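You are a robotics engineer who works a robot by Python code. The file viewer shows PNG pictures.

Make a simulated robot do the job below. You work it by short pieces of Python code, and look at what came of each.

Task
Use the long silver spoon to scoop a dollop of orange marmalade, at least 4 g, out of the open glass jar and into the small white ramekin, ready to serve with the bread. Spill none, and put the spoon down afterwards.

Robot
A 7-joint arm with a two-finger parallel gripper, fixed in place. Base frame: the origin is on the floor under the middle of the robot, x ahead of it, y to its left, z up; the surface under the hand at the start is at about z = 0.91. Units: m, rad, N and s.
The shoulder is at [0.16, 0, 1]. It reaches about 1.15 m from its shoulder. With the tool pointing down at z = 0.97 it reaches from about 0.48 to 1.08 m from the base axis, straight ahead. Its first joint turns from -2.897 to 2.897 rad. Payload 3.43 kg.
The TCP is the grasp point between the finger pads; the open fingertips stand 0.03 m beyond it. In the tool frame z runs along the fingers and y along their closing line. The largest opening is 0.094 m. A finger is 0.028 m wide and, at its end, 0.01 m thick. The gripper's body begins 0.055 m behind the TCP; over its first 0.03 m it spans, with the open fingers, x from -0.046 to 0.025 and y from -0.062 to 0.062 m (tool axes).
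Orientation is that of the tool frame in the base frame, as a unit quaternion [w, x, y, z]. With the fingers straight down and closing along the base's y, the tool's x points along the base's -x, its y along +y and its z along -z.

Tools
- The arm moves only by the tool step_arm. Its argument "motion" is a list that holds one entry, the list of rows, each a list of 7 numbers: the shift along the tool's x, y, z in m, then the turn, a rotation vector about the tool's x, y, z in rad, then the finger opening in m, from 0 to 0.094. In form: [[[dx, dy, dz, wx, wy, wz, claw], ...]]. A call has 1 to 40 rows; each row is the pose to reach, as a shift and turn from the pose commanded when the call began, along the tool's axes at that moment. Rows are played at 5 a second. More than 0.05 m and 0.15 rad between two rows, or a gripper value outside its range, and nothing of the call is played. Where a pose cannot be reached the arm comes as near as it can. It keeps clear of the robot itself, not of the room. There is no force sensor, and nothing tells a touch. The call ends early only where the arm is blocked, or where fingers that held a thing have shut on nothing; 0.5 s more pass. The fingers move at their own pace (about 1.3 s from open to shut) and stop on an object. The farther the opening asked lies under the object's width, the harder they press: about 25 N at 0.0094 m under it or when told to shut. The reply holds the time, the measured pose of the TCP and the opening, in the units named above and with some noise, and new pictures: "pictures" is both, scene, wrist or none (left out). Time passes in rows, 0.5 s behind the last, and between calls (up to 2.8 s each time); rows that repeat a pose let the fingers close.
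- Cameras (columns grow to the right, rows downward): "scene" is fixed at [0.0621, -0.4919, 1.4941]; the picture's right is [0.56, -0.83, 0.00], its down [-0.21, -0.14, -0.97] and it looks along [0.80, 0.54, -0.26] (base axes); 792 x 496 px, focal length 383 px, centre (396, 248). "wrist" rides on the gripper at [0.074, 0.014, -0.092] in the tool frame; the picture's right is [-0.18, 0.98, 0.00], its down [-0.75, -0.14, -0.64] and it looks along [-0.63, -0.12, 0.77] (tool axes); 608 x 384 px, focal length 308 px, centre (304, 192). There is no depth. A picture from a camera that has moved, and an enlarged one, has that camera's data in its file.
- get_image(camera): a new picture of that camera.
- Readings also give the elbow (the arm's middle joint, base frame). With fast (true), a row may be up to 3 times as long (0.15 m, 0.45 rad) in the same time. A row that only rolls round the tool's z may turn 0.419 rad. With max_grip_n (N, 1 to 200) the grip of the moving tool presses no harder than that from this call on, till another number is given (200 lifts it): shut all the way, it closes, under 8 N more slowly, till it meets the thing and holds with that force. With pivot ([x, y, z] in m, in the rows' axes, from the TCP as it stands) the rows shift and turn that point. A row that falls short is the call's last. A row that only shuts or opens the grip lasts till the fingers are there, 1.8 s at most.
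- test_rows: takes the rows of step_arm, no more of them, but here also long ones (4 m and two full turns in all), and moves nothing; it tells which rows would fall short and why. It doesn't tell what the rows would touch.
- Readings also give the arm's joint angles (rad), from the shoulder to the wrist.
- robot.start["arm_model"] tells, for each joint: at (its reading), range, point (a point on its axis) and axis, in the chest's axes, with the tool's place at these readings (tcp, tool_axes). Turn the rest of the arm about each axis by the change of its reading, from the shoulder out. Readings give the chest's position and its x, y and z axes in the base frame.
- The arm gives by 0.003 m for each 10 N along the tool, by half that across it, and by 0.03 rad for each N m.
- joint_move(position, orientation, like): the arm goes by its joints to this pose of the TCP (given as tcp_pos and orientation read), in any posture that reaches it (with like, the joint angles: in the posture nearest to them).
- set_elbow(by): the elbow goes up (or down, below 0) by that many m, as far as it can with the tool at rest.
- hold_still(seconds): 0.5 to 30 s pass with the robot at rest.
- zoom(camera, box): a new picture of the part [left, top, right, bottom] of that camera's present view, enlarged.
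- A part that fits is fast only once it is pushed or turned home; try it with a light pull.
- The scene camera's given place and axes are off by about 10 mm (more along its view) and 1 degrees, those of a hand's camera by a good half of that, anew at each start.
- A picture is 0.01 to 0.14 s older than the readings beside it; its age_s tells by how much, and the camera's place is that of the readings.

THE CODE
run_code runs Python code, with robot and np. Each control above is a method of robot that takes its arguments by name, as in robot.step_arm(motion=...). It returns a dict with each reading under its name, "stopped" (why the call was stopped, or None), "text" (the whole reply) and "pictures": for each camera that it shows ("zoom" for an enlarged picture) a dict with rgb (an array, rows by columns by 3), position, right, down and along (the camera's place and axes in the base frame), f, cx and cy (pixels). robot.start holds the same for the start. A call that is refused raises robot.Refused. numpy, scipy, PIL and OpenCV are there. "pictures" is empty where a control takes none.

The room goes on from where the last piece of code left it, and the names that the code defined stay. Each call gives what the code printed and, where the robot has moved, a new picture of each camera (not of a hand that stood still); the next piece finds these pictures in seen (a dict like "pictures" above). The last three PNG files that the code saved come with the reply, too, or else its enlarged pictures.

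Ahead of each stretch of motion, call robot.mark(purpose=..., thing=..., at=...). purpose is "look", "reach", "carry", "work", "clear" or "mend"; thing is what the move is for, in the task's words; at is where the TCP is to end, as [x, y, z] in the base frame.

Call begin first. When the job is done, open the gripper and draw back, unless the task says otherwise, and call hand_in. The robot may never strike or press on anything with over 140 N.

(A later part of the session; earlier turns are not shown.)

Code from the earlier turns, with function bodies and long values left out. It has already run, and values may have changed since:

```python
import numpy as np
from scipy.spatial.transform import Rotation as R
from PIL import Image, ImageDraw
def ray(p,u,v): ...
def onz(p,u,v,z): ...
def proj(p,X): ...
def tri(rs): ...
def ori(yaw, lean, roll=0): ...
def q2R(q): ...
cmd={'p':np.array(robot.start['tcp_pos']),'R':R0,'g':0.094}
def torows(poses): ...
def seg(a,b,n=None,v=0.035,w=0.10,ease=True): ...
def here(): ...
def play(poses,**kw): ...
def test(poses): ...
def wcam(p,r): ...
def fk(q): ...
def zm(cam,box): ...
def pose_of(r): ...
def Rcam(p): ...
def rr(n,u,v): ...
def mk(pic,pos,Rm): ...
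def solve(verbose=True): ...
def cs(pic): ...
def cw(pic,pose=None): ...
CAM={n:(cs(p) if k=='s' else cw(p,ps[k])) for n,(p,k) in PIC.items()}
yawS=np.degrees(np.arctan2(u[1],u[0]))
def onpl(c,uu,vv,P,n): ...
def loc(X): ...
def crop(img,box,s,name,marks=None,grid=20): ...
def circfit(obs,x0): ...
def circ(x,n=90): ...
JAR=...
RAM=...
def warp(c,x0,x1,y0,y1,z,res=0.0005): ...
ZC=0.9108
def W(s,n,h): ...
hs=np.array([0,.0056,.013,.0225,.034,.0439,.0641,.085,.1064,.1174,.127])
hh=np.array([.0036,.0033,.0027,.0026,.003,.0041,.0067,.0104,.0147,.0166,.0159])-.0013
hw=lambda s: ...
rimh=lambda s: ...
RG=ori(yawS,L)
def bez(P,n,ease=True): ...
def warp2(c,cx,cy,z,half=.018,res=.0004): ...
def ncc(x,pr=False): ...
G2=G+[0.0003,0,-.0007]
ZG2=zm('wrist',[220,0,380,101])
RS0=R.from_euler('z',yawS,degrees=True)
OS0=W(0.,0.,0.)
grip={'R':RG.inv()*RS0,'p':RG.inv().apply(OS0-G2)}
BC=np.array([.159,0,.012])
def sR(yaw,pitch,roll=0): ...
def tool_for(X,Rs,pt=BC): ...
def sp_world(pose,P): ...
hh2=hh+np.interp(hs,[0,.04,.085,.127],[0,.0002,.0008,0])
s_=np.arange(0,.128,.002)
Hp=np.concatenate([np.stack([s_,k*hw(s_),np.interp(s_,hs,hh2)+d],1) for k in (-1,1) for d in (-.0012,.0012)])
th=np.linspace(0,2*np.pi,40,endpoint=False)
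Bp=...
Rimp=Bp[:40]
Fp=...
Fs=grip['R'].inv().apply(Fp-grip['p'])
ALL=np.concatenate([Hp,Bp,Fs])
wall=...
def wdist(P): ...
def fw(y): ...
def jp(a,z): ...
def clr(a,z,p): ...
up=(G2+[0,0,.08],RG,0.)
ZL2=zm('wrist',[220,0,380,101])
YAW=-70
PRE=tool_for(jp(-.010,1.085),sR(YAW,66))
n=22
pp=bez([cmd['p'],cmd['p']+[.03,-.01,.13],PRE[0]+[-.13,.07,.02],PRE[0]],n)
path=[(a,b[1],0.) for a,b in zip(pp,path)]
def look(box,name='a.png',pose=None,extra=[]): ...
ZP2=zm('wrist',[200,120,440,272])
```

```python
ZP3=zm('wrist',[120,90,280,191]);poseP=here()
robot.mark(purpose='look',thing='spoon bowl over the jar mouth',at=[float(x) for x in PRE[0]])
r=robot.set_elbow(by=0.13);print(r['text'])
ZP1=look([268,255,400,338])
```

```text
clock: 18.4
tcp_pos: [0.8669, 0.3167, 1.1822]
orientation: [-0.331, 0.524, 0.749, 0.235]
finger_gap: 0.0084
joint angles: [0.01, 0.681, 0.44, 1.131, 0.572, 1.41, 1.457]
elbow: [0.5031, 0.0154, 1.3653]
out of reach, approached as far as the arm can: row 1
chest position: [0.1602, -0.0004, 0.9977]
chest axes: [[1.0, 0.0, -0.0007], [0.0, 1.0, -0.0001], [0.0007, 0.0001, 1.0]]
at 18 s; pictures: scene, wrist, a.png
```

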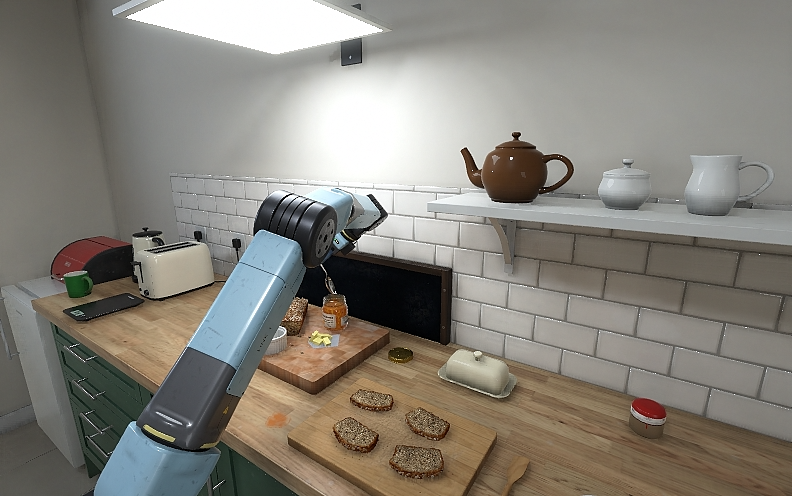

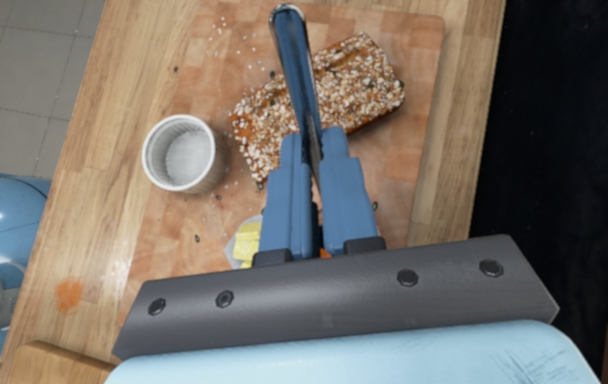

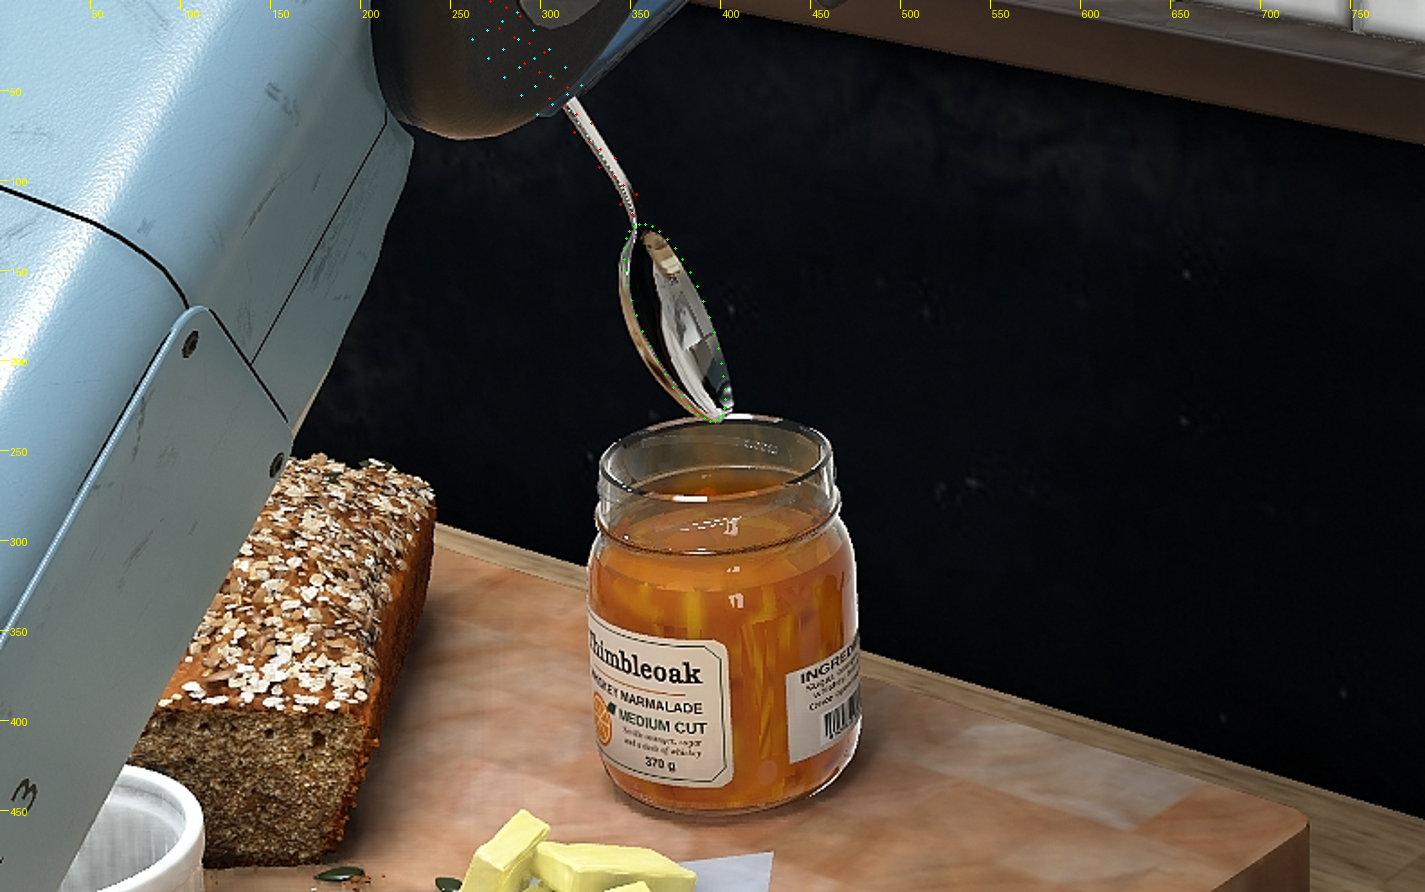

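```python
c=cw(ZP3,poseP);crop(ZP3['rgb'],(0,0,608,384),1.6,'a.png',[('red',proj(c,circ(RAM)))],grid=50)
c=cw(ZP2,poseP);crop(ZP2['rgb'],(0,0,608,384),2,'b.png',[('red',proj(c,circ(JAR))),('yellow',proj(c,circ([JAR[0],JAR[1],1.012,.0388]))),('lime',proj(c,sp_world(poseP,Rimp))),('white',proj(c,sp_world(poseP,Hp[::3])))],grid=50)
c=cw(ZL2,poseP);crop(ZL2['rgb'],(0,0,608,384),1.6,'c.png',[('red',proj(c,sp_world(poseP,Hp)))],grid=50)
from scipy.interpolate import PchipInterpolator
def keypath(keys,ns):
    t=np.concatenate([[0],np.cumsum(ns)]);f=PchipInterpolator(t,np.array(keys,float));return f(np.arange(1,t[-1]+1))
K1=keypath([(-.010,1.085,66),(-.002,1.055,67),(.001,1.028,67),(.007,1.000,63)],[4,4,6])
K2=keypath([(.007,1.000,63),(.0105,1.002,54),(.009,1.010,47),(.007,1.020,39.5),(.004,1.030,30),(-.001,1.042,24),(-.005,1.053,14),(-.007,1.065,2),(-.007,1.072,-2)],[3,3,3,3,3,2,2,2])
for K in (K1,K2): print([round(clr(*k)*1e3,1) for k in K])
```

```text
[np.float64(21.0), np.float64(17.2), np.float64(14.3), np.float64(12.5), np.float64(11.1), np.float64(10.8), np.float64(10.8), np.float64(10.9), np.float64(11.0), np.float64(11.6), np.float64(12.6), np.float64(14.1), np.float64(13.9), np.float64(11.5)]
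[np.float64(9.7), np.float64(8.0), np.float64(6.2), np.float64(4.9), np.float64(4.6), np.float64(4.5), np.float64(4.5), np.float64(4.9), np.float64(5.1), np.float64(5.0), np.float64(4.7), np.float64(4.8), np.float64(5.2), np.float64(4.5), np.float64(3.7), np.float64(4.8), np.float64(5.8), np.float64(8.8), np.float64(12.2), np.float64(15.2), np.float64(17.7)]
at 18 s; pictures: a.png, b.png, c.png
```

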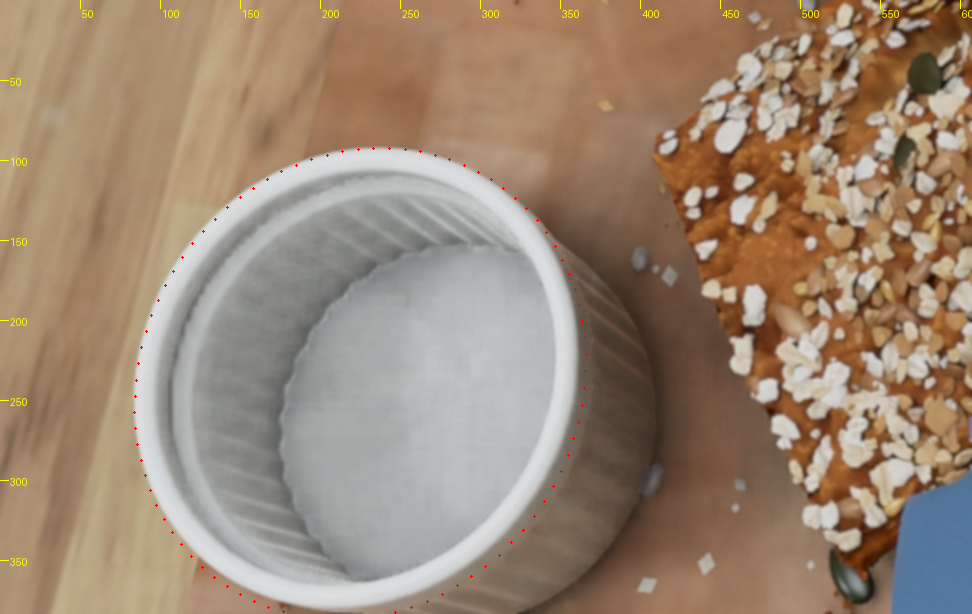

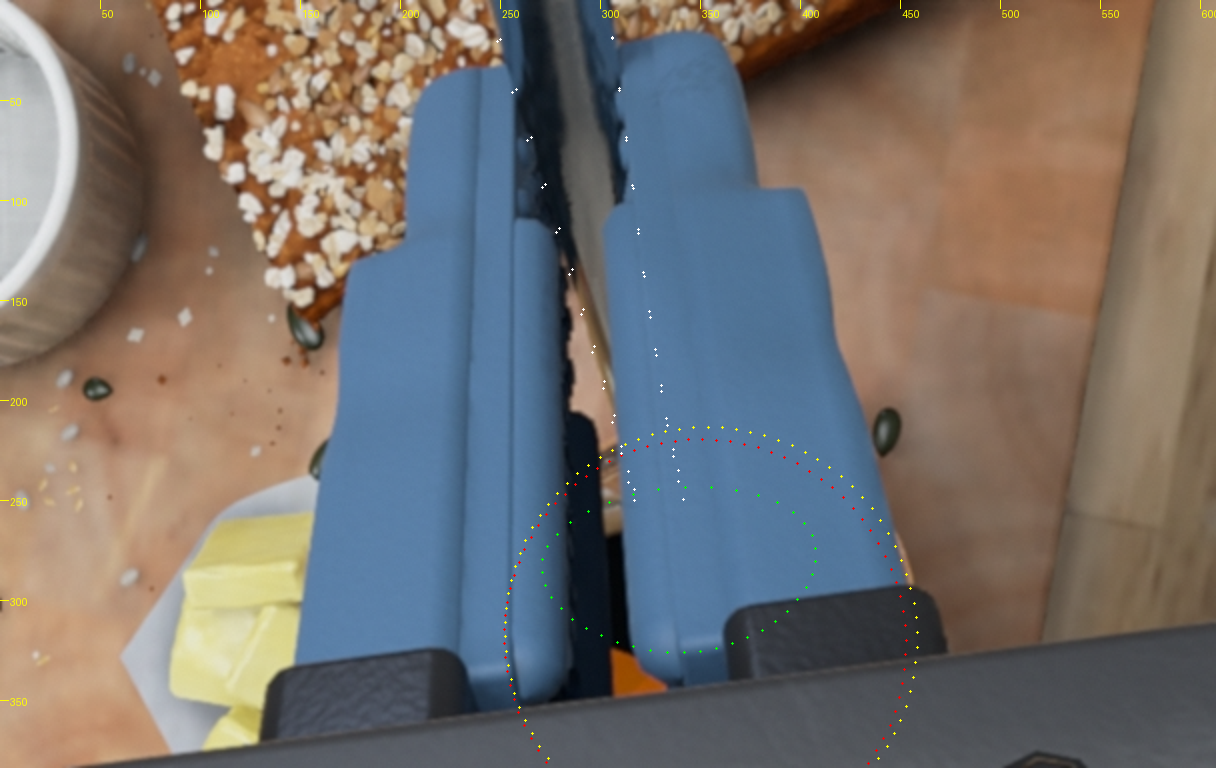

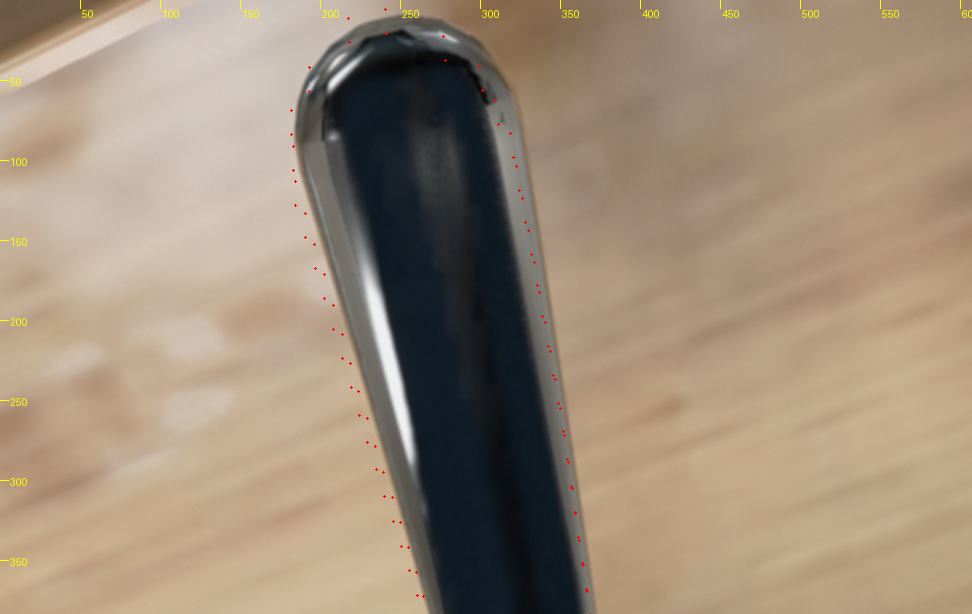

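```python
RAM=np.array([.6757,.3520,.9924,.0447])
K2=keypath([(.007,1.000,63),(.0105,1.002,54),(.009,1.010,47.5),(.007,1.020,40),(.004,1.030,31),(-.0015,1.042,26),(-.005,1.053,15),(-.007,1.065,2),(-.007,1.072,-2)],[3,3,3,3,3,2,2,2])
def jpath(K): return [tool_for(jp(a,z),sR(YAW,p)) for a,z,p in K]
p1=jpath(K1);p2=jpath(K2);test(p1+p2)
robot.mark(purpose='work',thing='scoop marmalade from the jar with the spoon',at=[float(x) for x in p1[-1][0]])
r=play(p1)
ZD1=look([268,255,400,338],extra=[('cyan',proj(cs(ZP1),circ(JAR)))])
ZD2=zm('wrist',[220,0,380,101])
Image.fromarray(np.hstack([ZG2['rgb'],ZD2['rgb']]).astype(np.uint8)).save('b.png')
```

```text
every row is in reach
t 21.7 stopped None tcp [0.8702, 0.3043, 1.0953] err [-0.0006 -0.0017  0.0005] rot err [-0.0024 -0.005  -0.0003] gap 0.0084 q [0.014, 0.717, 0.41, 1.246, 0.538, 1.297, 1.36] elbow [0.5162, 0.0124, 1.35]
at 22 s; pictures: scene, wrist, a.png, b.png
```

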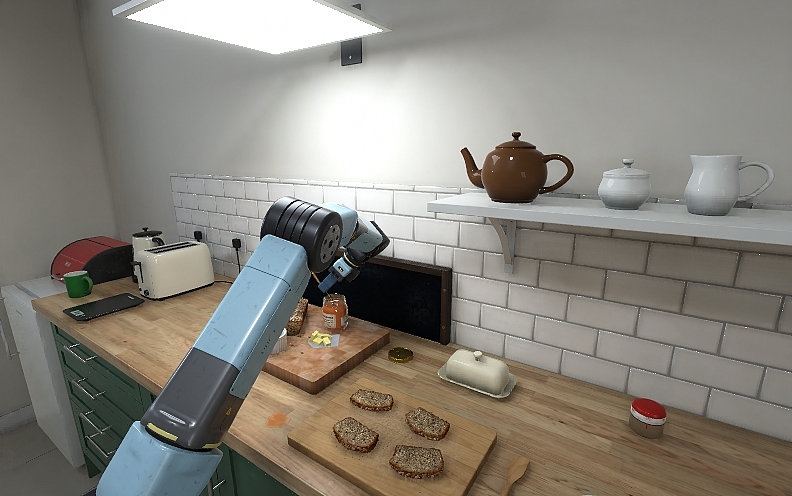

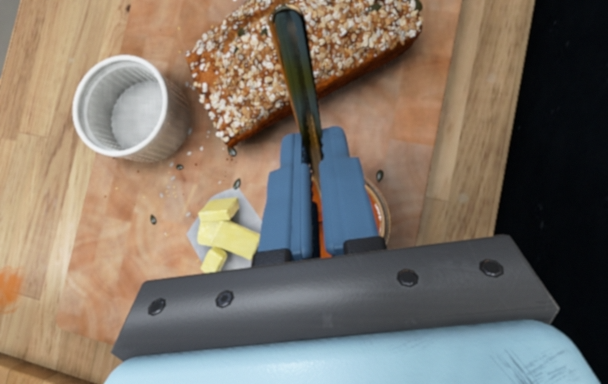

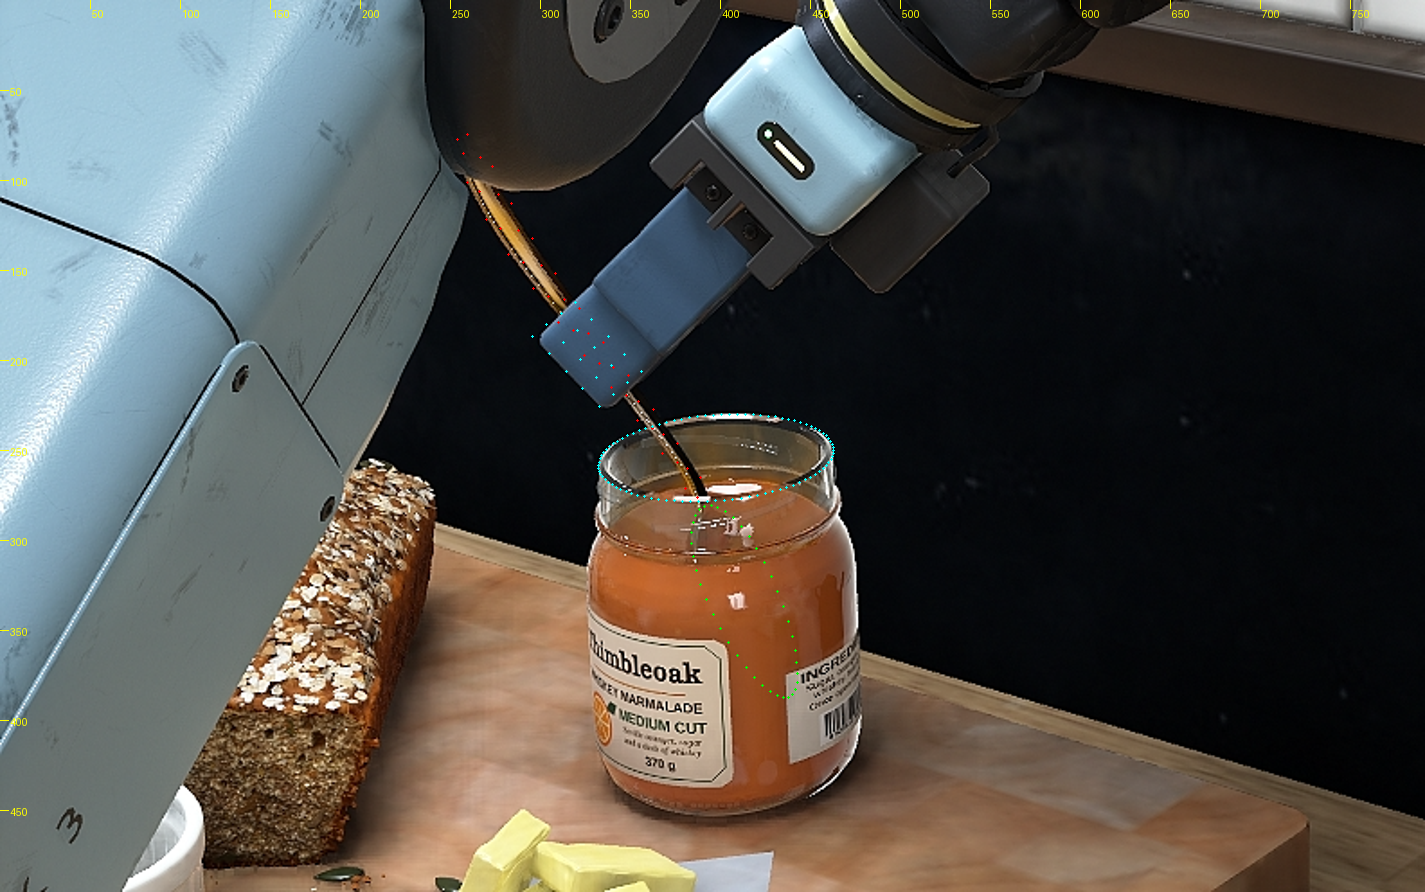

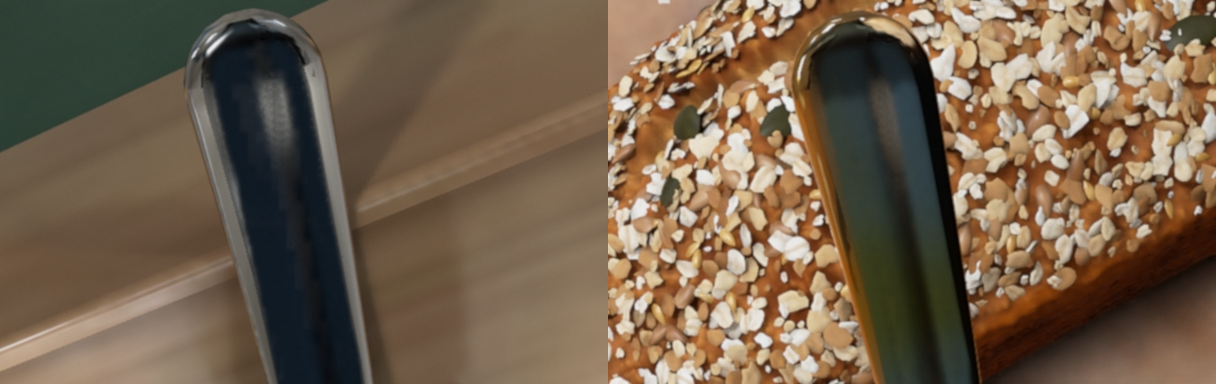

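```python
robot.mark(purpose='work',thing='scoop marmalade from the jar with the spoon',at=[float(x) for x in p2[-1][0]])
r=play(p2)
ZE1=zm('scene',[268,255,400,338]);ZE2=zm('scene',[300,272,366,313])
```

```text
t 26.1 stopped None tcp [0.8422, 0.3856, 1.089] err [ 0.0007 -0.001  -0.0008] rot err [ 0.0014 -0.0007 -0.0025] gap 0.0084 q [-0.618, 0.712, -0.03, 1.101, -0.323, 1.422, 1.881] elbow [0.4528, 0.2065, 1.3466]
at 26 s; pictures: scene, wrist, 061_zoom.png, 062_zoom.png
```

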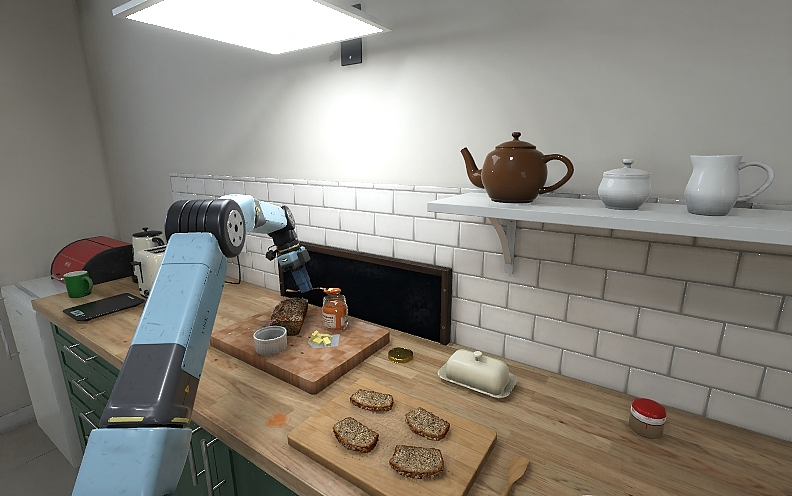

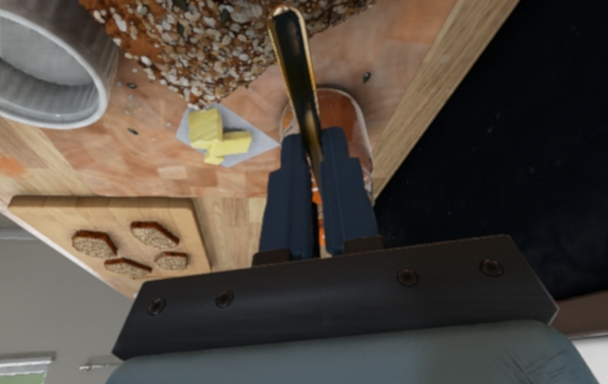

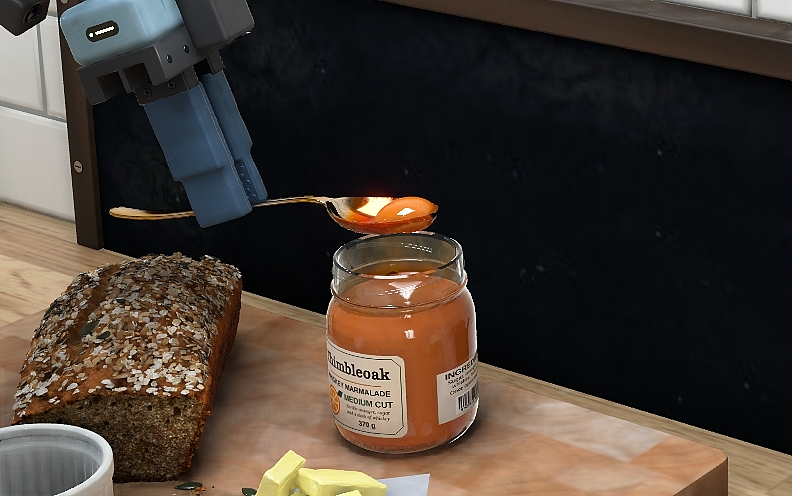

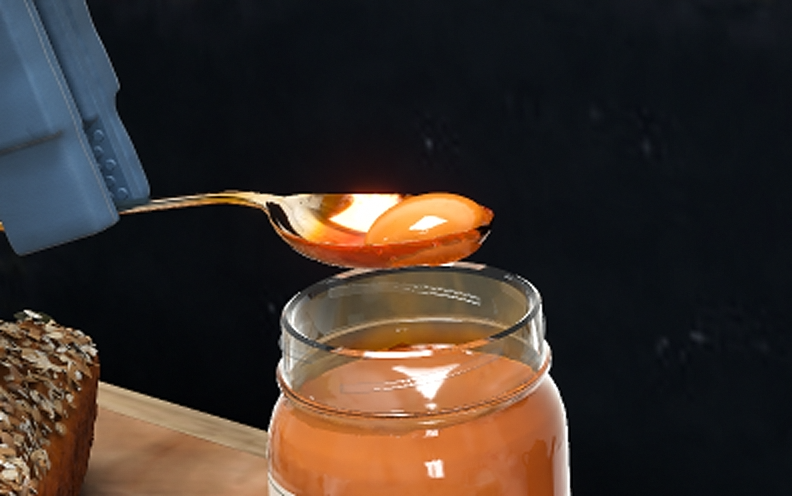

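```python
ZE3=zm('scene',[300,272,366,313])
a=crop(ZE2['rgb'],(240,160,560,360),2.4,'a.png');b=crop(ZE3['rgb'],(240,160,560,360),2.4,'a.png')
Image.fromarray(np.hstack([np.array(a),np.array(b)])).save('a.png')
# loaf top
print(tri([ray(CAM['Z2'],256,179),ray(cw(ZP3,poseP),577,45)]))
print(onz(cw(ZP3,poseP),410,95,.99),onz(cw(ZP3,poseP),530,340,.98))
for z in (.95,.953,.956): 
    print(z,[round(np.linalg.norm(onz(cw(ZP3,poseP),*uv,z)[:2]-RAM[:2]),4) for uv in [(176,270),(290,152),(215,185),(210,350)]])
print('inner rim',[round(np.linalg.norm(onz(cw(ZP3,poseP),*uv,.992)[:2]-RAM[:2]),4) for uv in [(98,250),(346,220),(240,106),(210,362)]])
```

```text
(array([0.778 , 0.4199, 1.0091]), [np.float64(0.001203908452593172), np.float64(0.0012039084525931596)])
[0.7227 0.4051 0.99  ] [0.7736 0.3402 0.98  ]
0.95 [np.float64(0.0415), np.float64(0.0407), np.float64(0.0418), np.float64(0.0388)]
0.953 [np.float64(0.0396), np.float64(0.0395), np.float64(0.0398), np.float64(0.038)]
0.956 [np.float64(0.0377), np.float64(0.0384), np.float64(0.0378), np.float64(0.0372)]
inner rim [np.float64(0.0409), np.float64(0.0395), np.float64(0.0408), np.float64(0.0388)]
at 26 s; pictures: a.png
```

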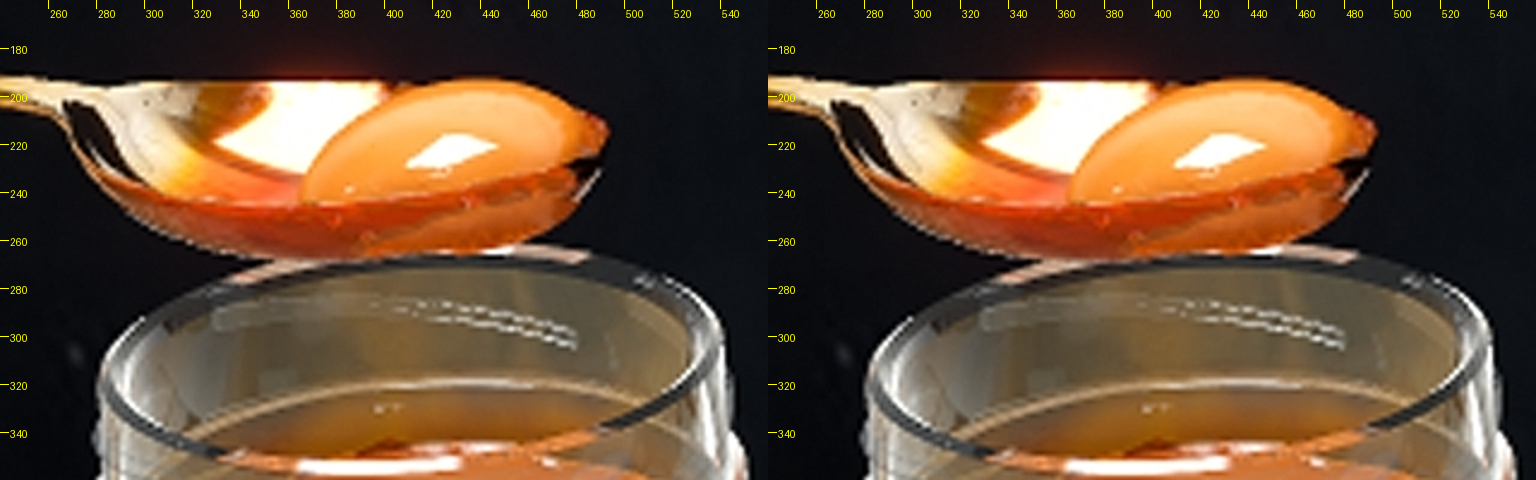

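```python
DP=np.array([.18,0,.012])
def rp(a,z): return np.array([RAM[0],RAM[1],z])+a*fw(YAW)
X0_=sp_world(here(),DP);X1=rp(.002,1.028)
n=14
pp=bez([X0_,X0_+[-.07,.01,.004],X1+[.015,-.008,.04],X1],n)
p3=[tool_for(X,sR(YAW,-2),DP) for X in pp]
for p in p3[::2]:
    Pw=sp_world(p,ALL);print(sp_world(p,DP),Pw[np.argmin(Pw[:,2])])
K4=keypath([(.002,1.028,-2),(.001,1.012,25),(-.001,.996,55),(-.004,.987,80)],[5,5,5])
p4=[tool_for(rp(a,z),sR(YAW,p),DP) for a,z,p in K4]
rimR=circ([RAM[0],RAM[1],.993,.040],200)
print([round(np.min(np.linalg.norm(sp_world(p,ALL)[:,None]-rimR[None],axis=2))*1e3) for p in p4])
test(p3+p4)
robot.mark(purpose='carry',thing='spoonful of marmalade to the white ramekin',at=[float(x) for x in p3[-1][0]])
r=play(p3)
ZF1=zm('scene',[225,280,357,363]);ZF2=zm('scene',[235,312,301,353])
```

```text
[0.8785 0.2768 1.0729] [0.8161 0.4302 1.0554]
[0.8549 0.2816 1.0736] [0.7925 0.435  1.0561]
[0.8114 0.2944 1.0725] [0.749  0.4478 1.055 ]
[0.7584 0.314  1.0669] [0.696  0.4674 1.0493]
[0.7125 0.3333 1.0555] [0.6501 0.4867 1.0379]
[0.6858 0.3454 1.0409] [0.6234 0.4988 1.0234]
[0.6771 0.3497 1.0297] [0.6147 0.5031 1.0122]
[25, 24, 24, 23, 23, 23, 22, 22, 22, 22, 22, 22, 22, 22, 22]
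every row is in reach
t 29.4 stopped None tcp [0.6361, 0.4597, 1.046] err [-0.0002 -0.0007  0.0009] rot err [-0.0027 -0.0026 -0.0008] gap 0.0085 q [-0.848, 0.517, 0.019, 1.548, -0.33, 1.269, 2.218] elbow [0.3478, 0.2118, 1.4101]
at 29 s; pictures: scene, wrist, 067_zoom.png, 068_zoom.png
```

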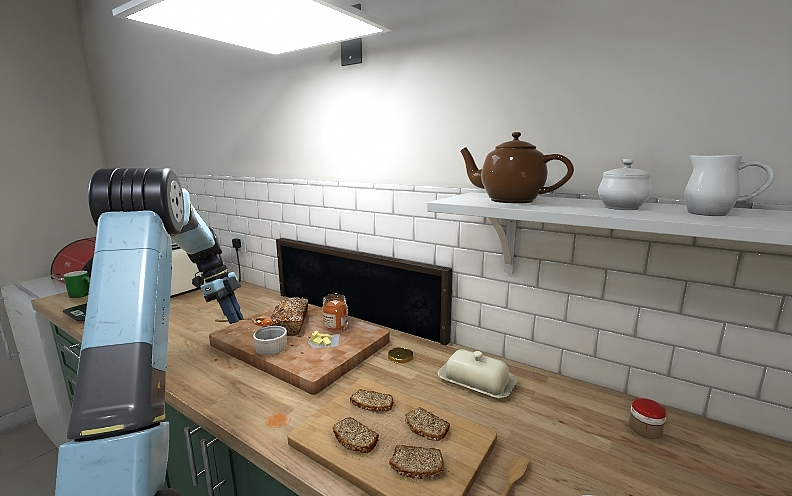

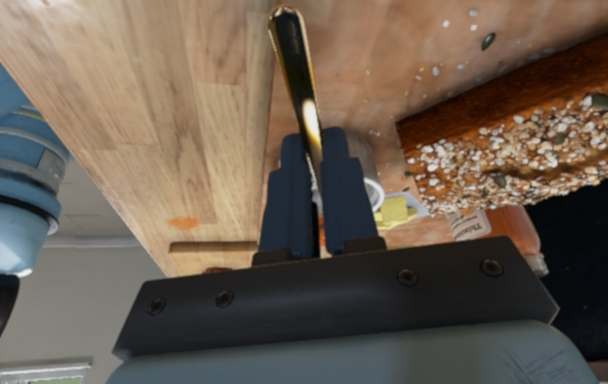

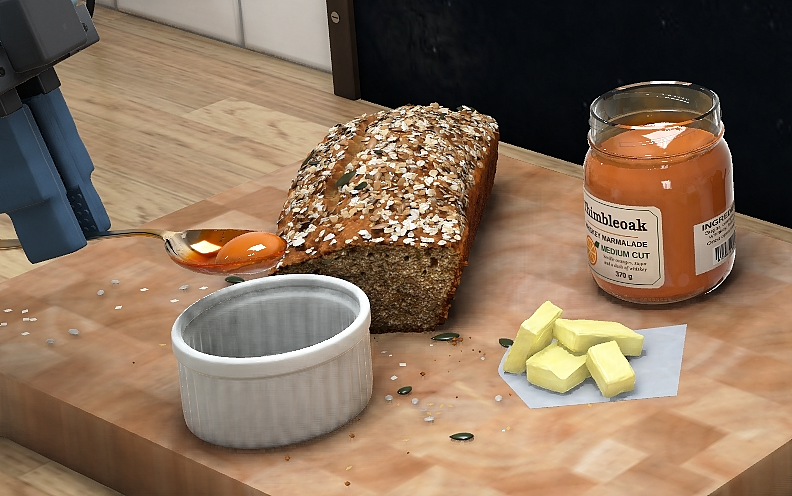

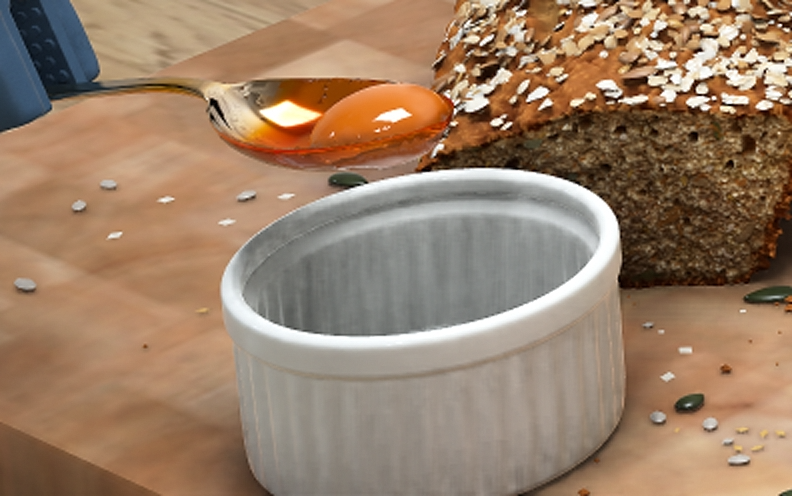

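```python
robot.mark(purpose='work',thing='tip the marmalade off the spoon into the ramekin',at=[float(x) for x in p4[-1][0]])
r=play(p4)
ZH1=zm('scene',[225,280,357,363]);ZH2=zm('scene',[235,312,301,353])
```

```text
t 32.9 stopped None tcp [0.674, 0.3545, 1.1059] err [-0.0006 -0.0007  0.0003] rot err [-0.0029 -0.0017 -0.0051] gap 0.0084 q [-0.012, 0.412, 0.377, 1.847, 1.049, 1.18, 1.016] elbow [0.397, 0.0201, 1.4399]
at 34 s; pictures: scene, wrist, 071_zoom.png, 072_zoom.png
```

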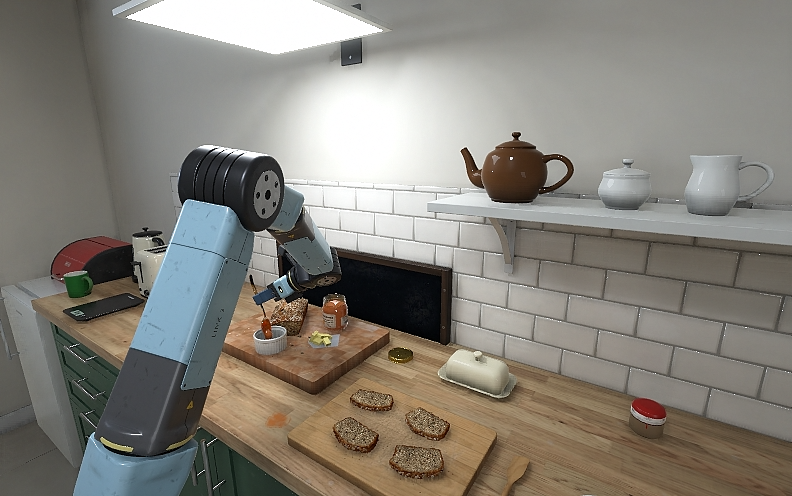

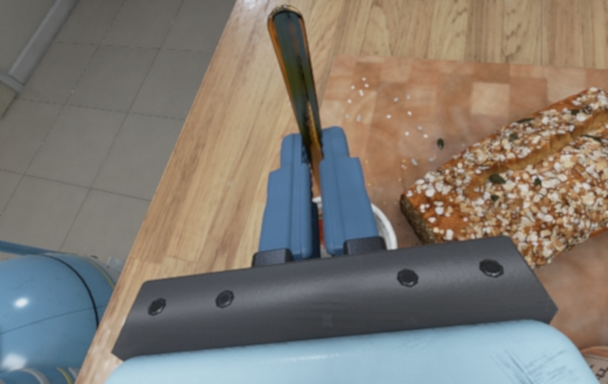

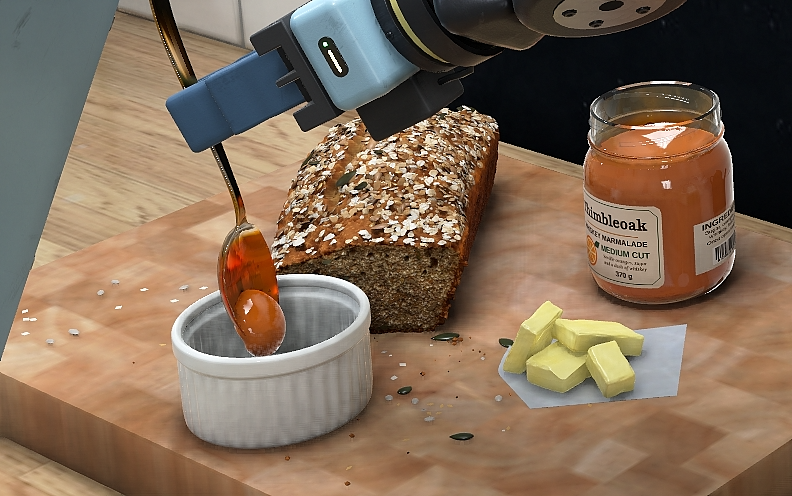

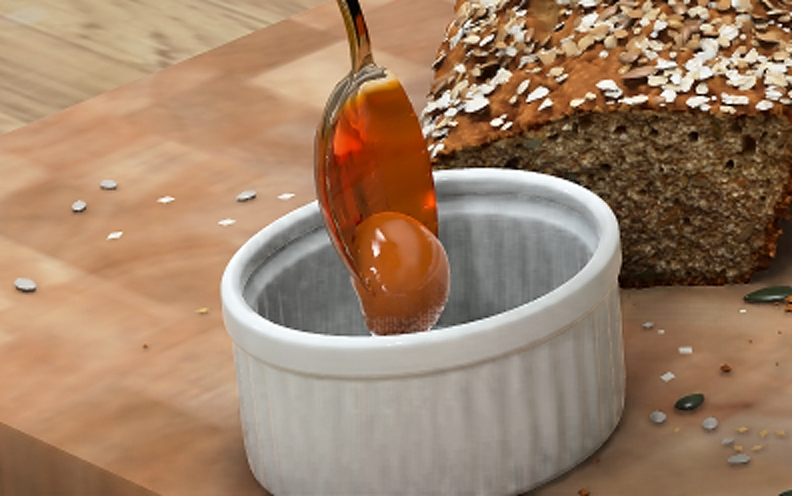

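```python
r=robot.hold_still(seconds=2.5);print(r['clock'])
ZH3=zm('scene',[235,312,301,353]);ZH4=zm('wrist',[260,170,420,271])
```

```text
36.4
at 36 s; pictures: scene, wrist, 075_zoom.png, 076_zoom.png
```

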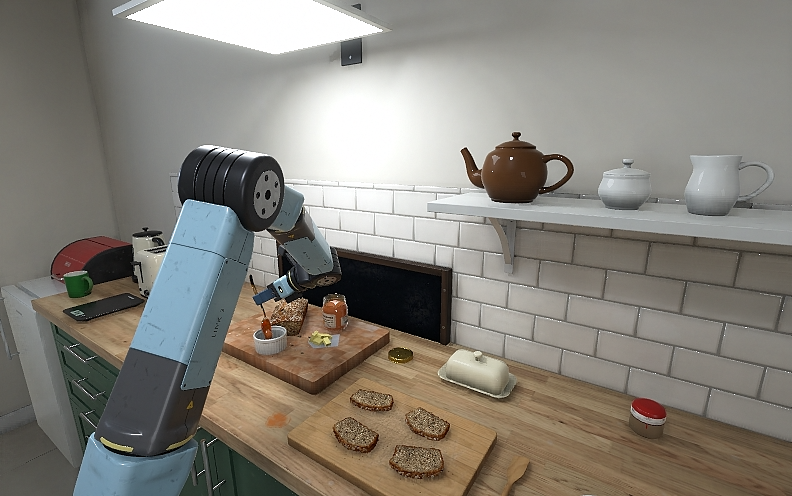

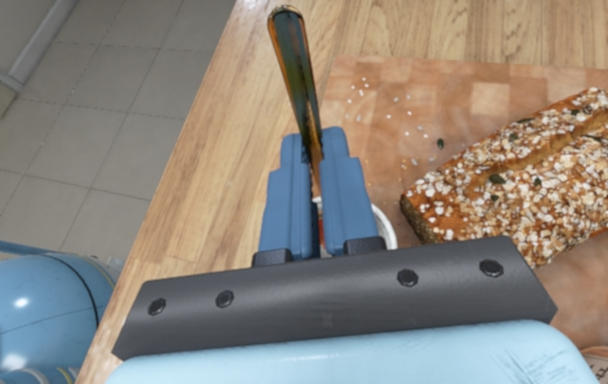

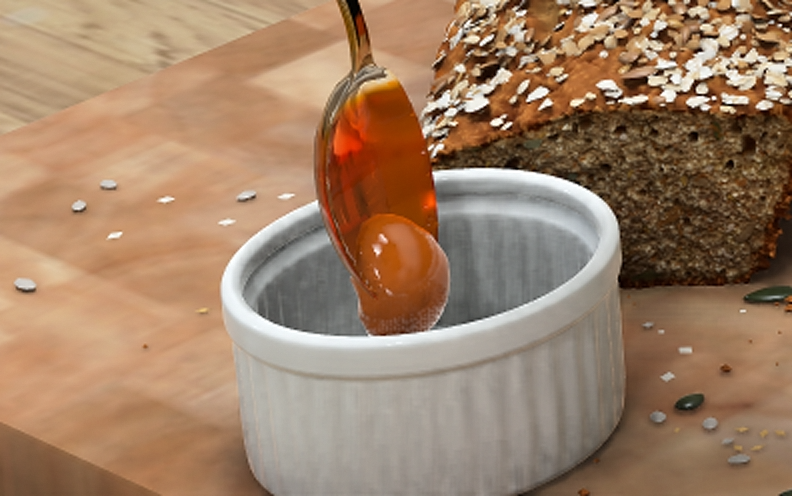

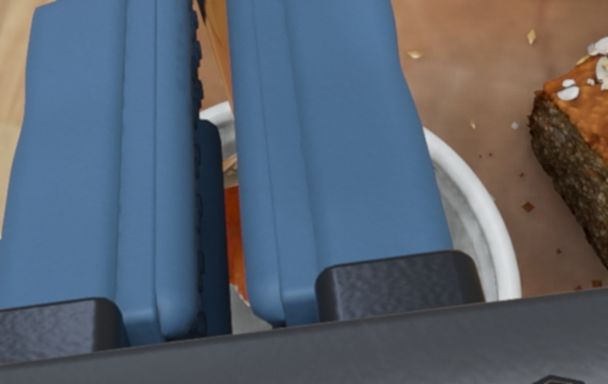

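```python
ZH5=zm('scene',[235,312,301,353])
ims=[np.array(crop(z['rgb'],(320,180,480,350),3,'a.png')) for z in (ZH2,ZH3,ZH5)]
Image.fromarray(np.hstack(ims)).save('a.png')
crop(ZF2['rgb'],(200,50,480,200),3,'b.png')
```

```text
at 36 s; pictures: a.png, b.png
```

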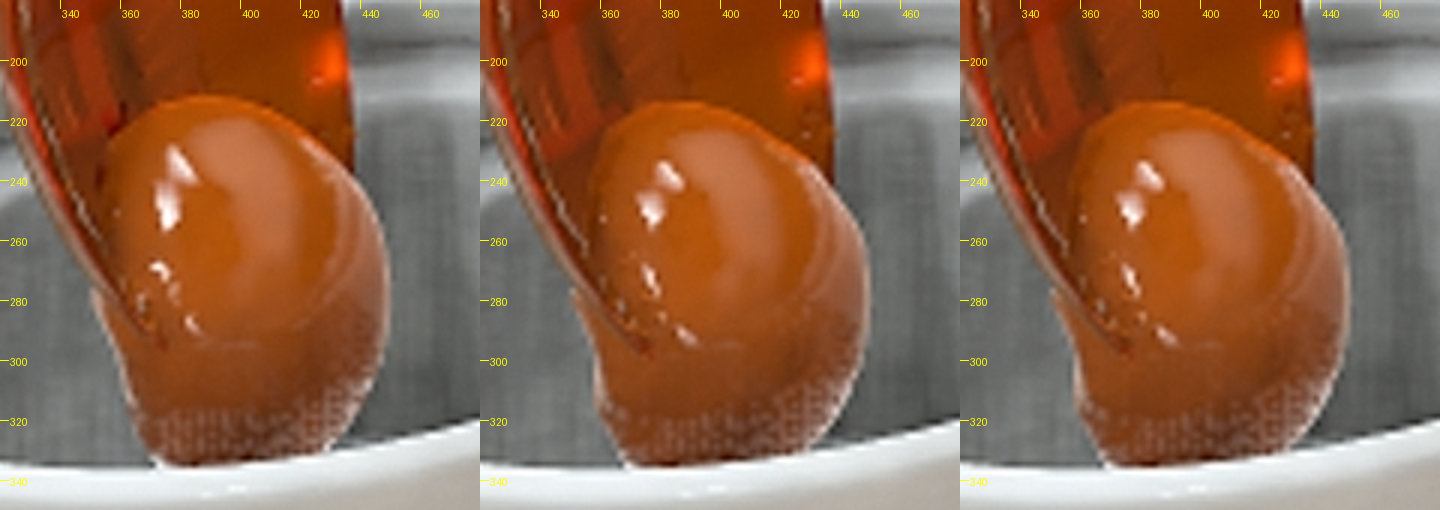

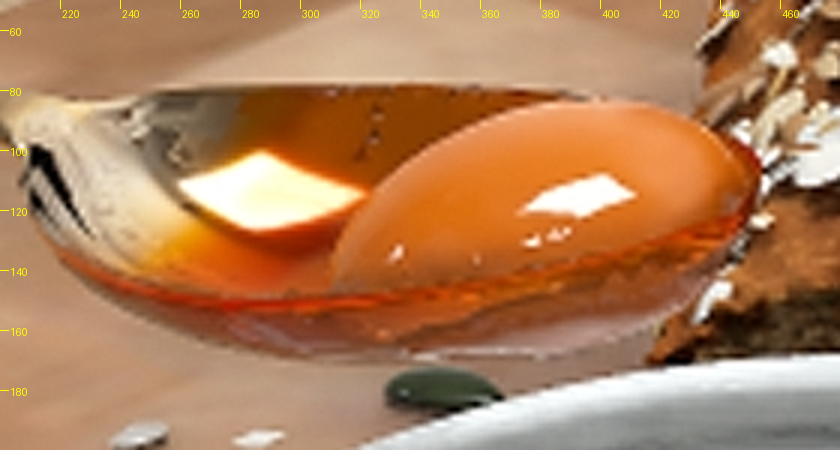

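```python
K5=[(-.004-.002*s,.987,80+28*s) for s in [t*t*(3-2*t) for t in np.arange(1,7)/6]]
p5=[tool_for(rp(a,z),sR(YAW,p),DP) for a,z,p in K5]
print([round(np.min(np.linalg.norm(sp_world(p,ALL)[:,None]-rimR[None],axis=2))*1e3) for p in p5])
p=p5[-1];print(p[0],p[0]-p[1].apply([0,0,.205]),p[0]+p[1].apply([-.05,0,-.11]))
test(p5)
robot.mark(purpose='work',thing='tip the marmalade off the spoon into the ramekin',at=[float(x) for x in p5[-1][0]])
r=play(p5)
ZH6=zm('scene',[225,280,357,363]);ZH7=zm('scene',[235,312,301,353])
```

```text
[22, 22, 23, 23, 23, 23]
[0.6929 0.3049 1.0914] [0.763  0.1122 1.0914] [0.7305 0.2015 1.0414]
every row is in reach
t 37.9 stopped None tcp [0.6932, 0.3031, 1.0918] err [ 0.0003 -0.0018  0.0004] rot err [-0.0024 -0.0035 -0.0045] gap 0.0084 q [0.185, 0.59, 0.476, 1.901, 1.307, 1.454, 0.733] elbow [0.4691, -0.0355, 1.3925]
at 39 s; pictures: scene, wrist, 081_zoom.png, 082_zoom.png
```

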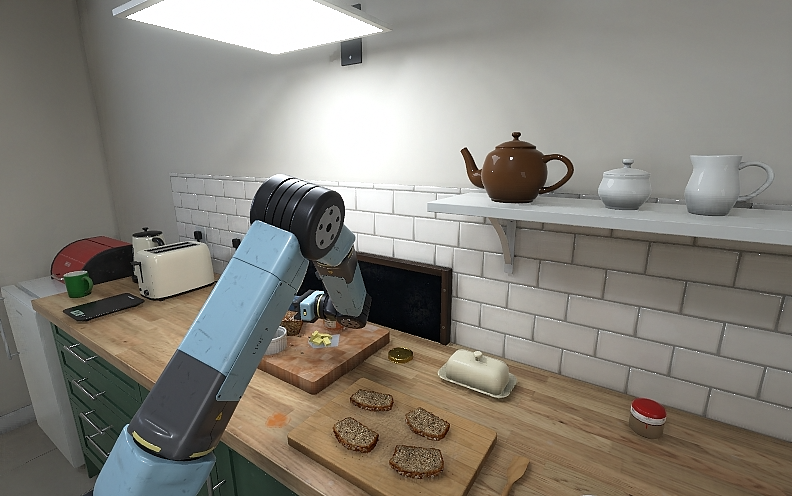

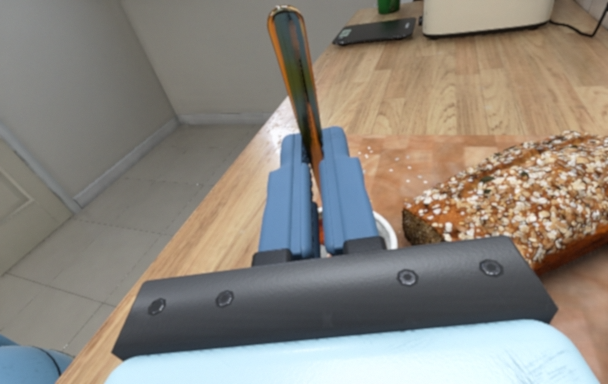

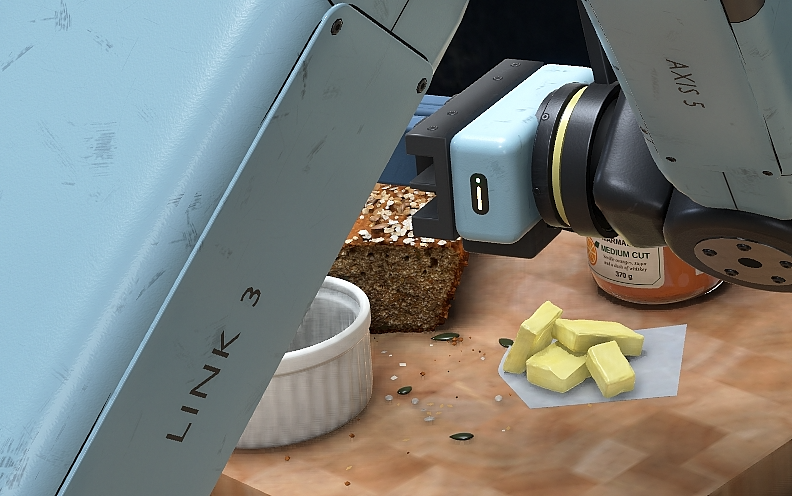

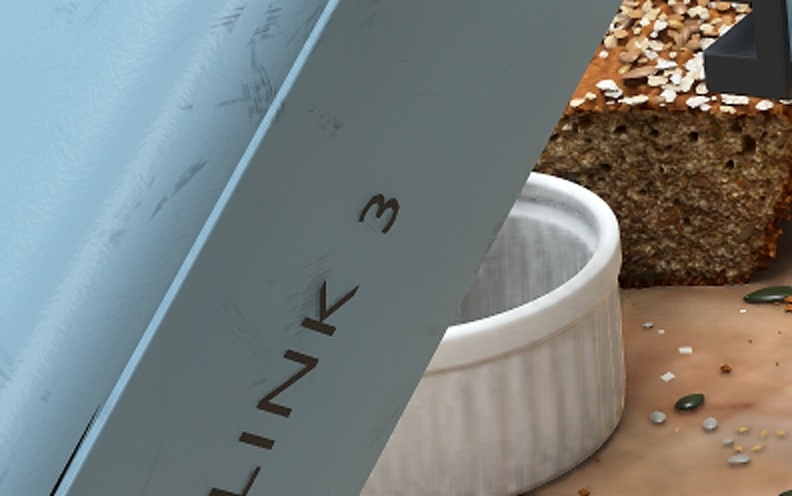

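```python
ZI1=zm('wrist',[270,198,372,262])
r=robot.hold_still(seconds=3);print(r['clock'])
ZI2=zm('wrist',[270,198,372,262])
c=cw(ZI1,here());m=[('lime',proj(c,sp_world(here(),Rimp))),('cyan',proj(c,circ([RAM[0],RAM[1],.955,.038])))]
ims=[np.array(crop(z['rgb'],(200,0,400,384),2.4,'a.png',m)) for z in (ZI1,ZI2)]
Image.fromarray(np.hstack(ims)).save('a.png')
crop(ZH4['rgb'],(165,106,293,350),3.77,'b.png')
```

```text
42.7
at 43 s; pictures: scene, wrist, a.png, b.png
```

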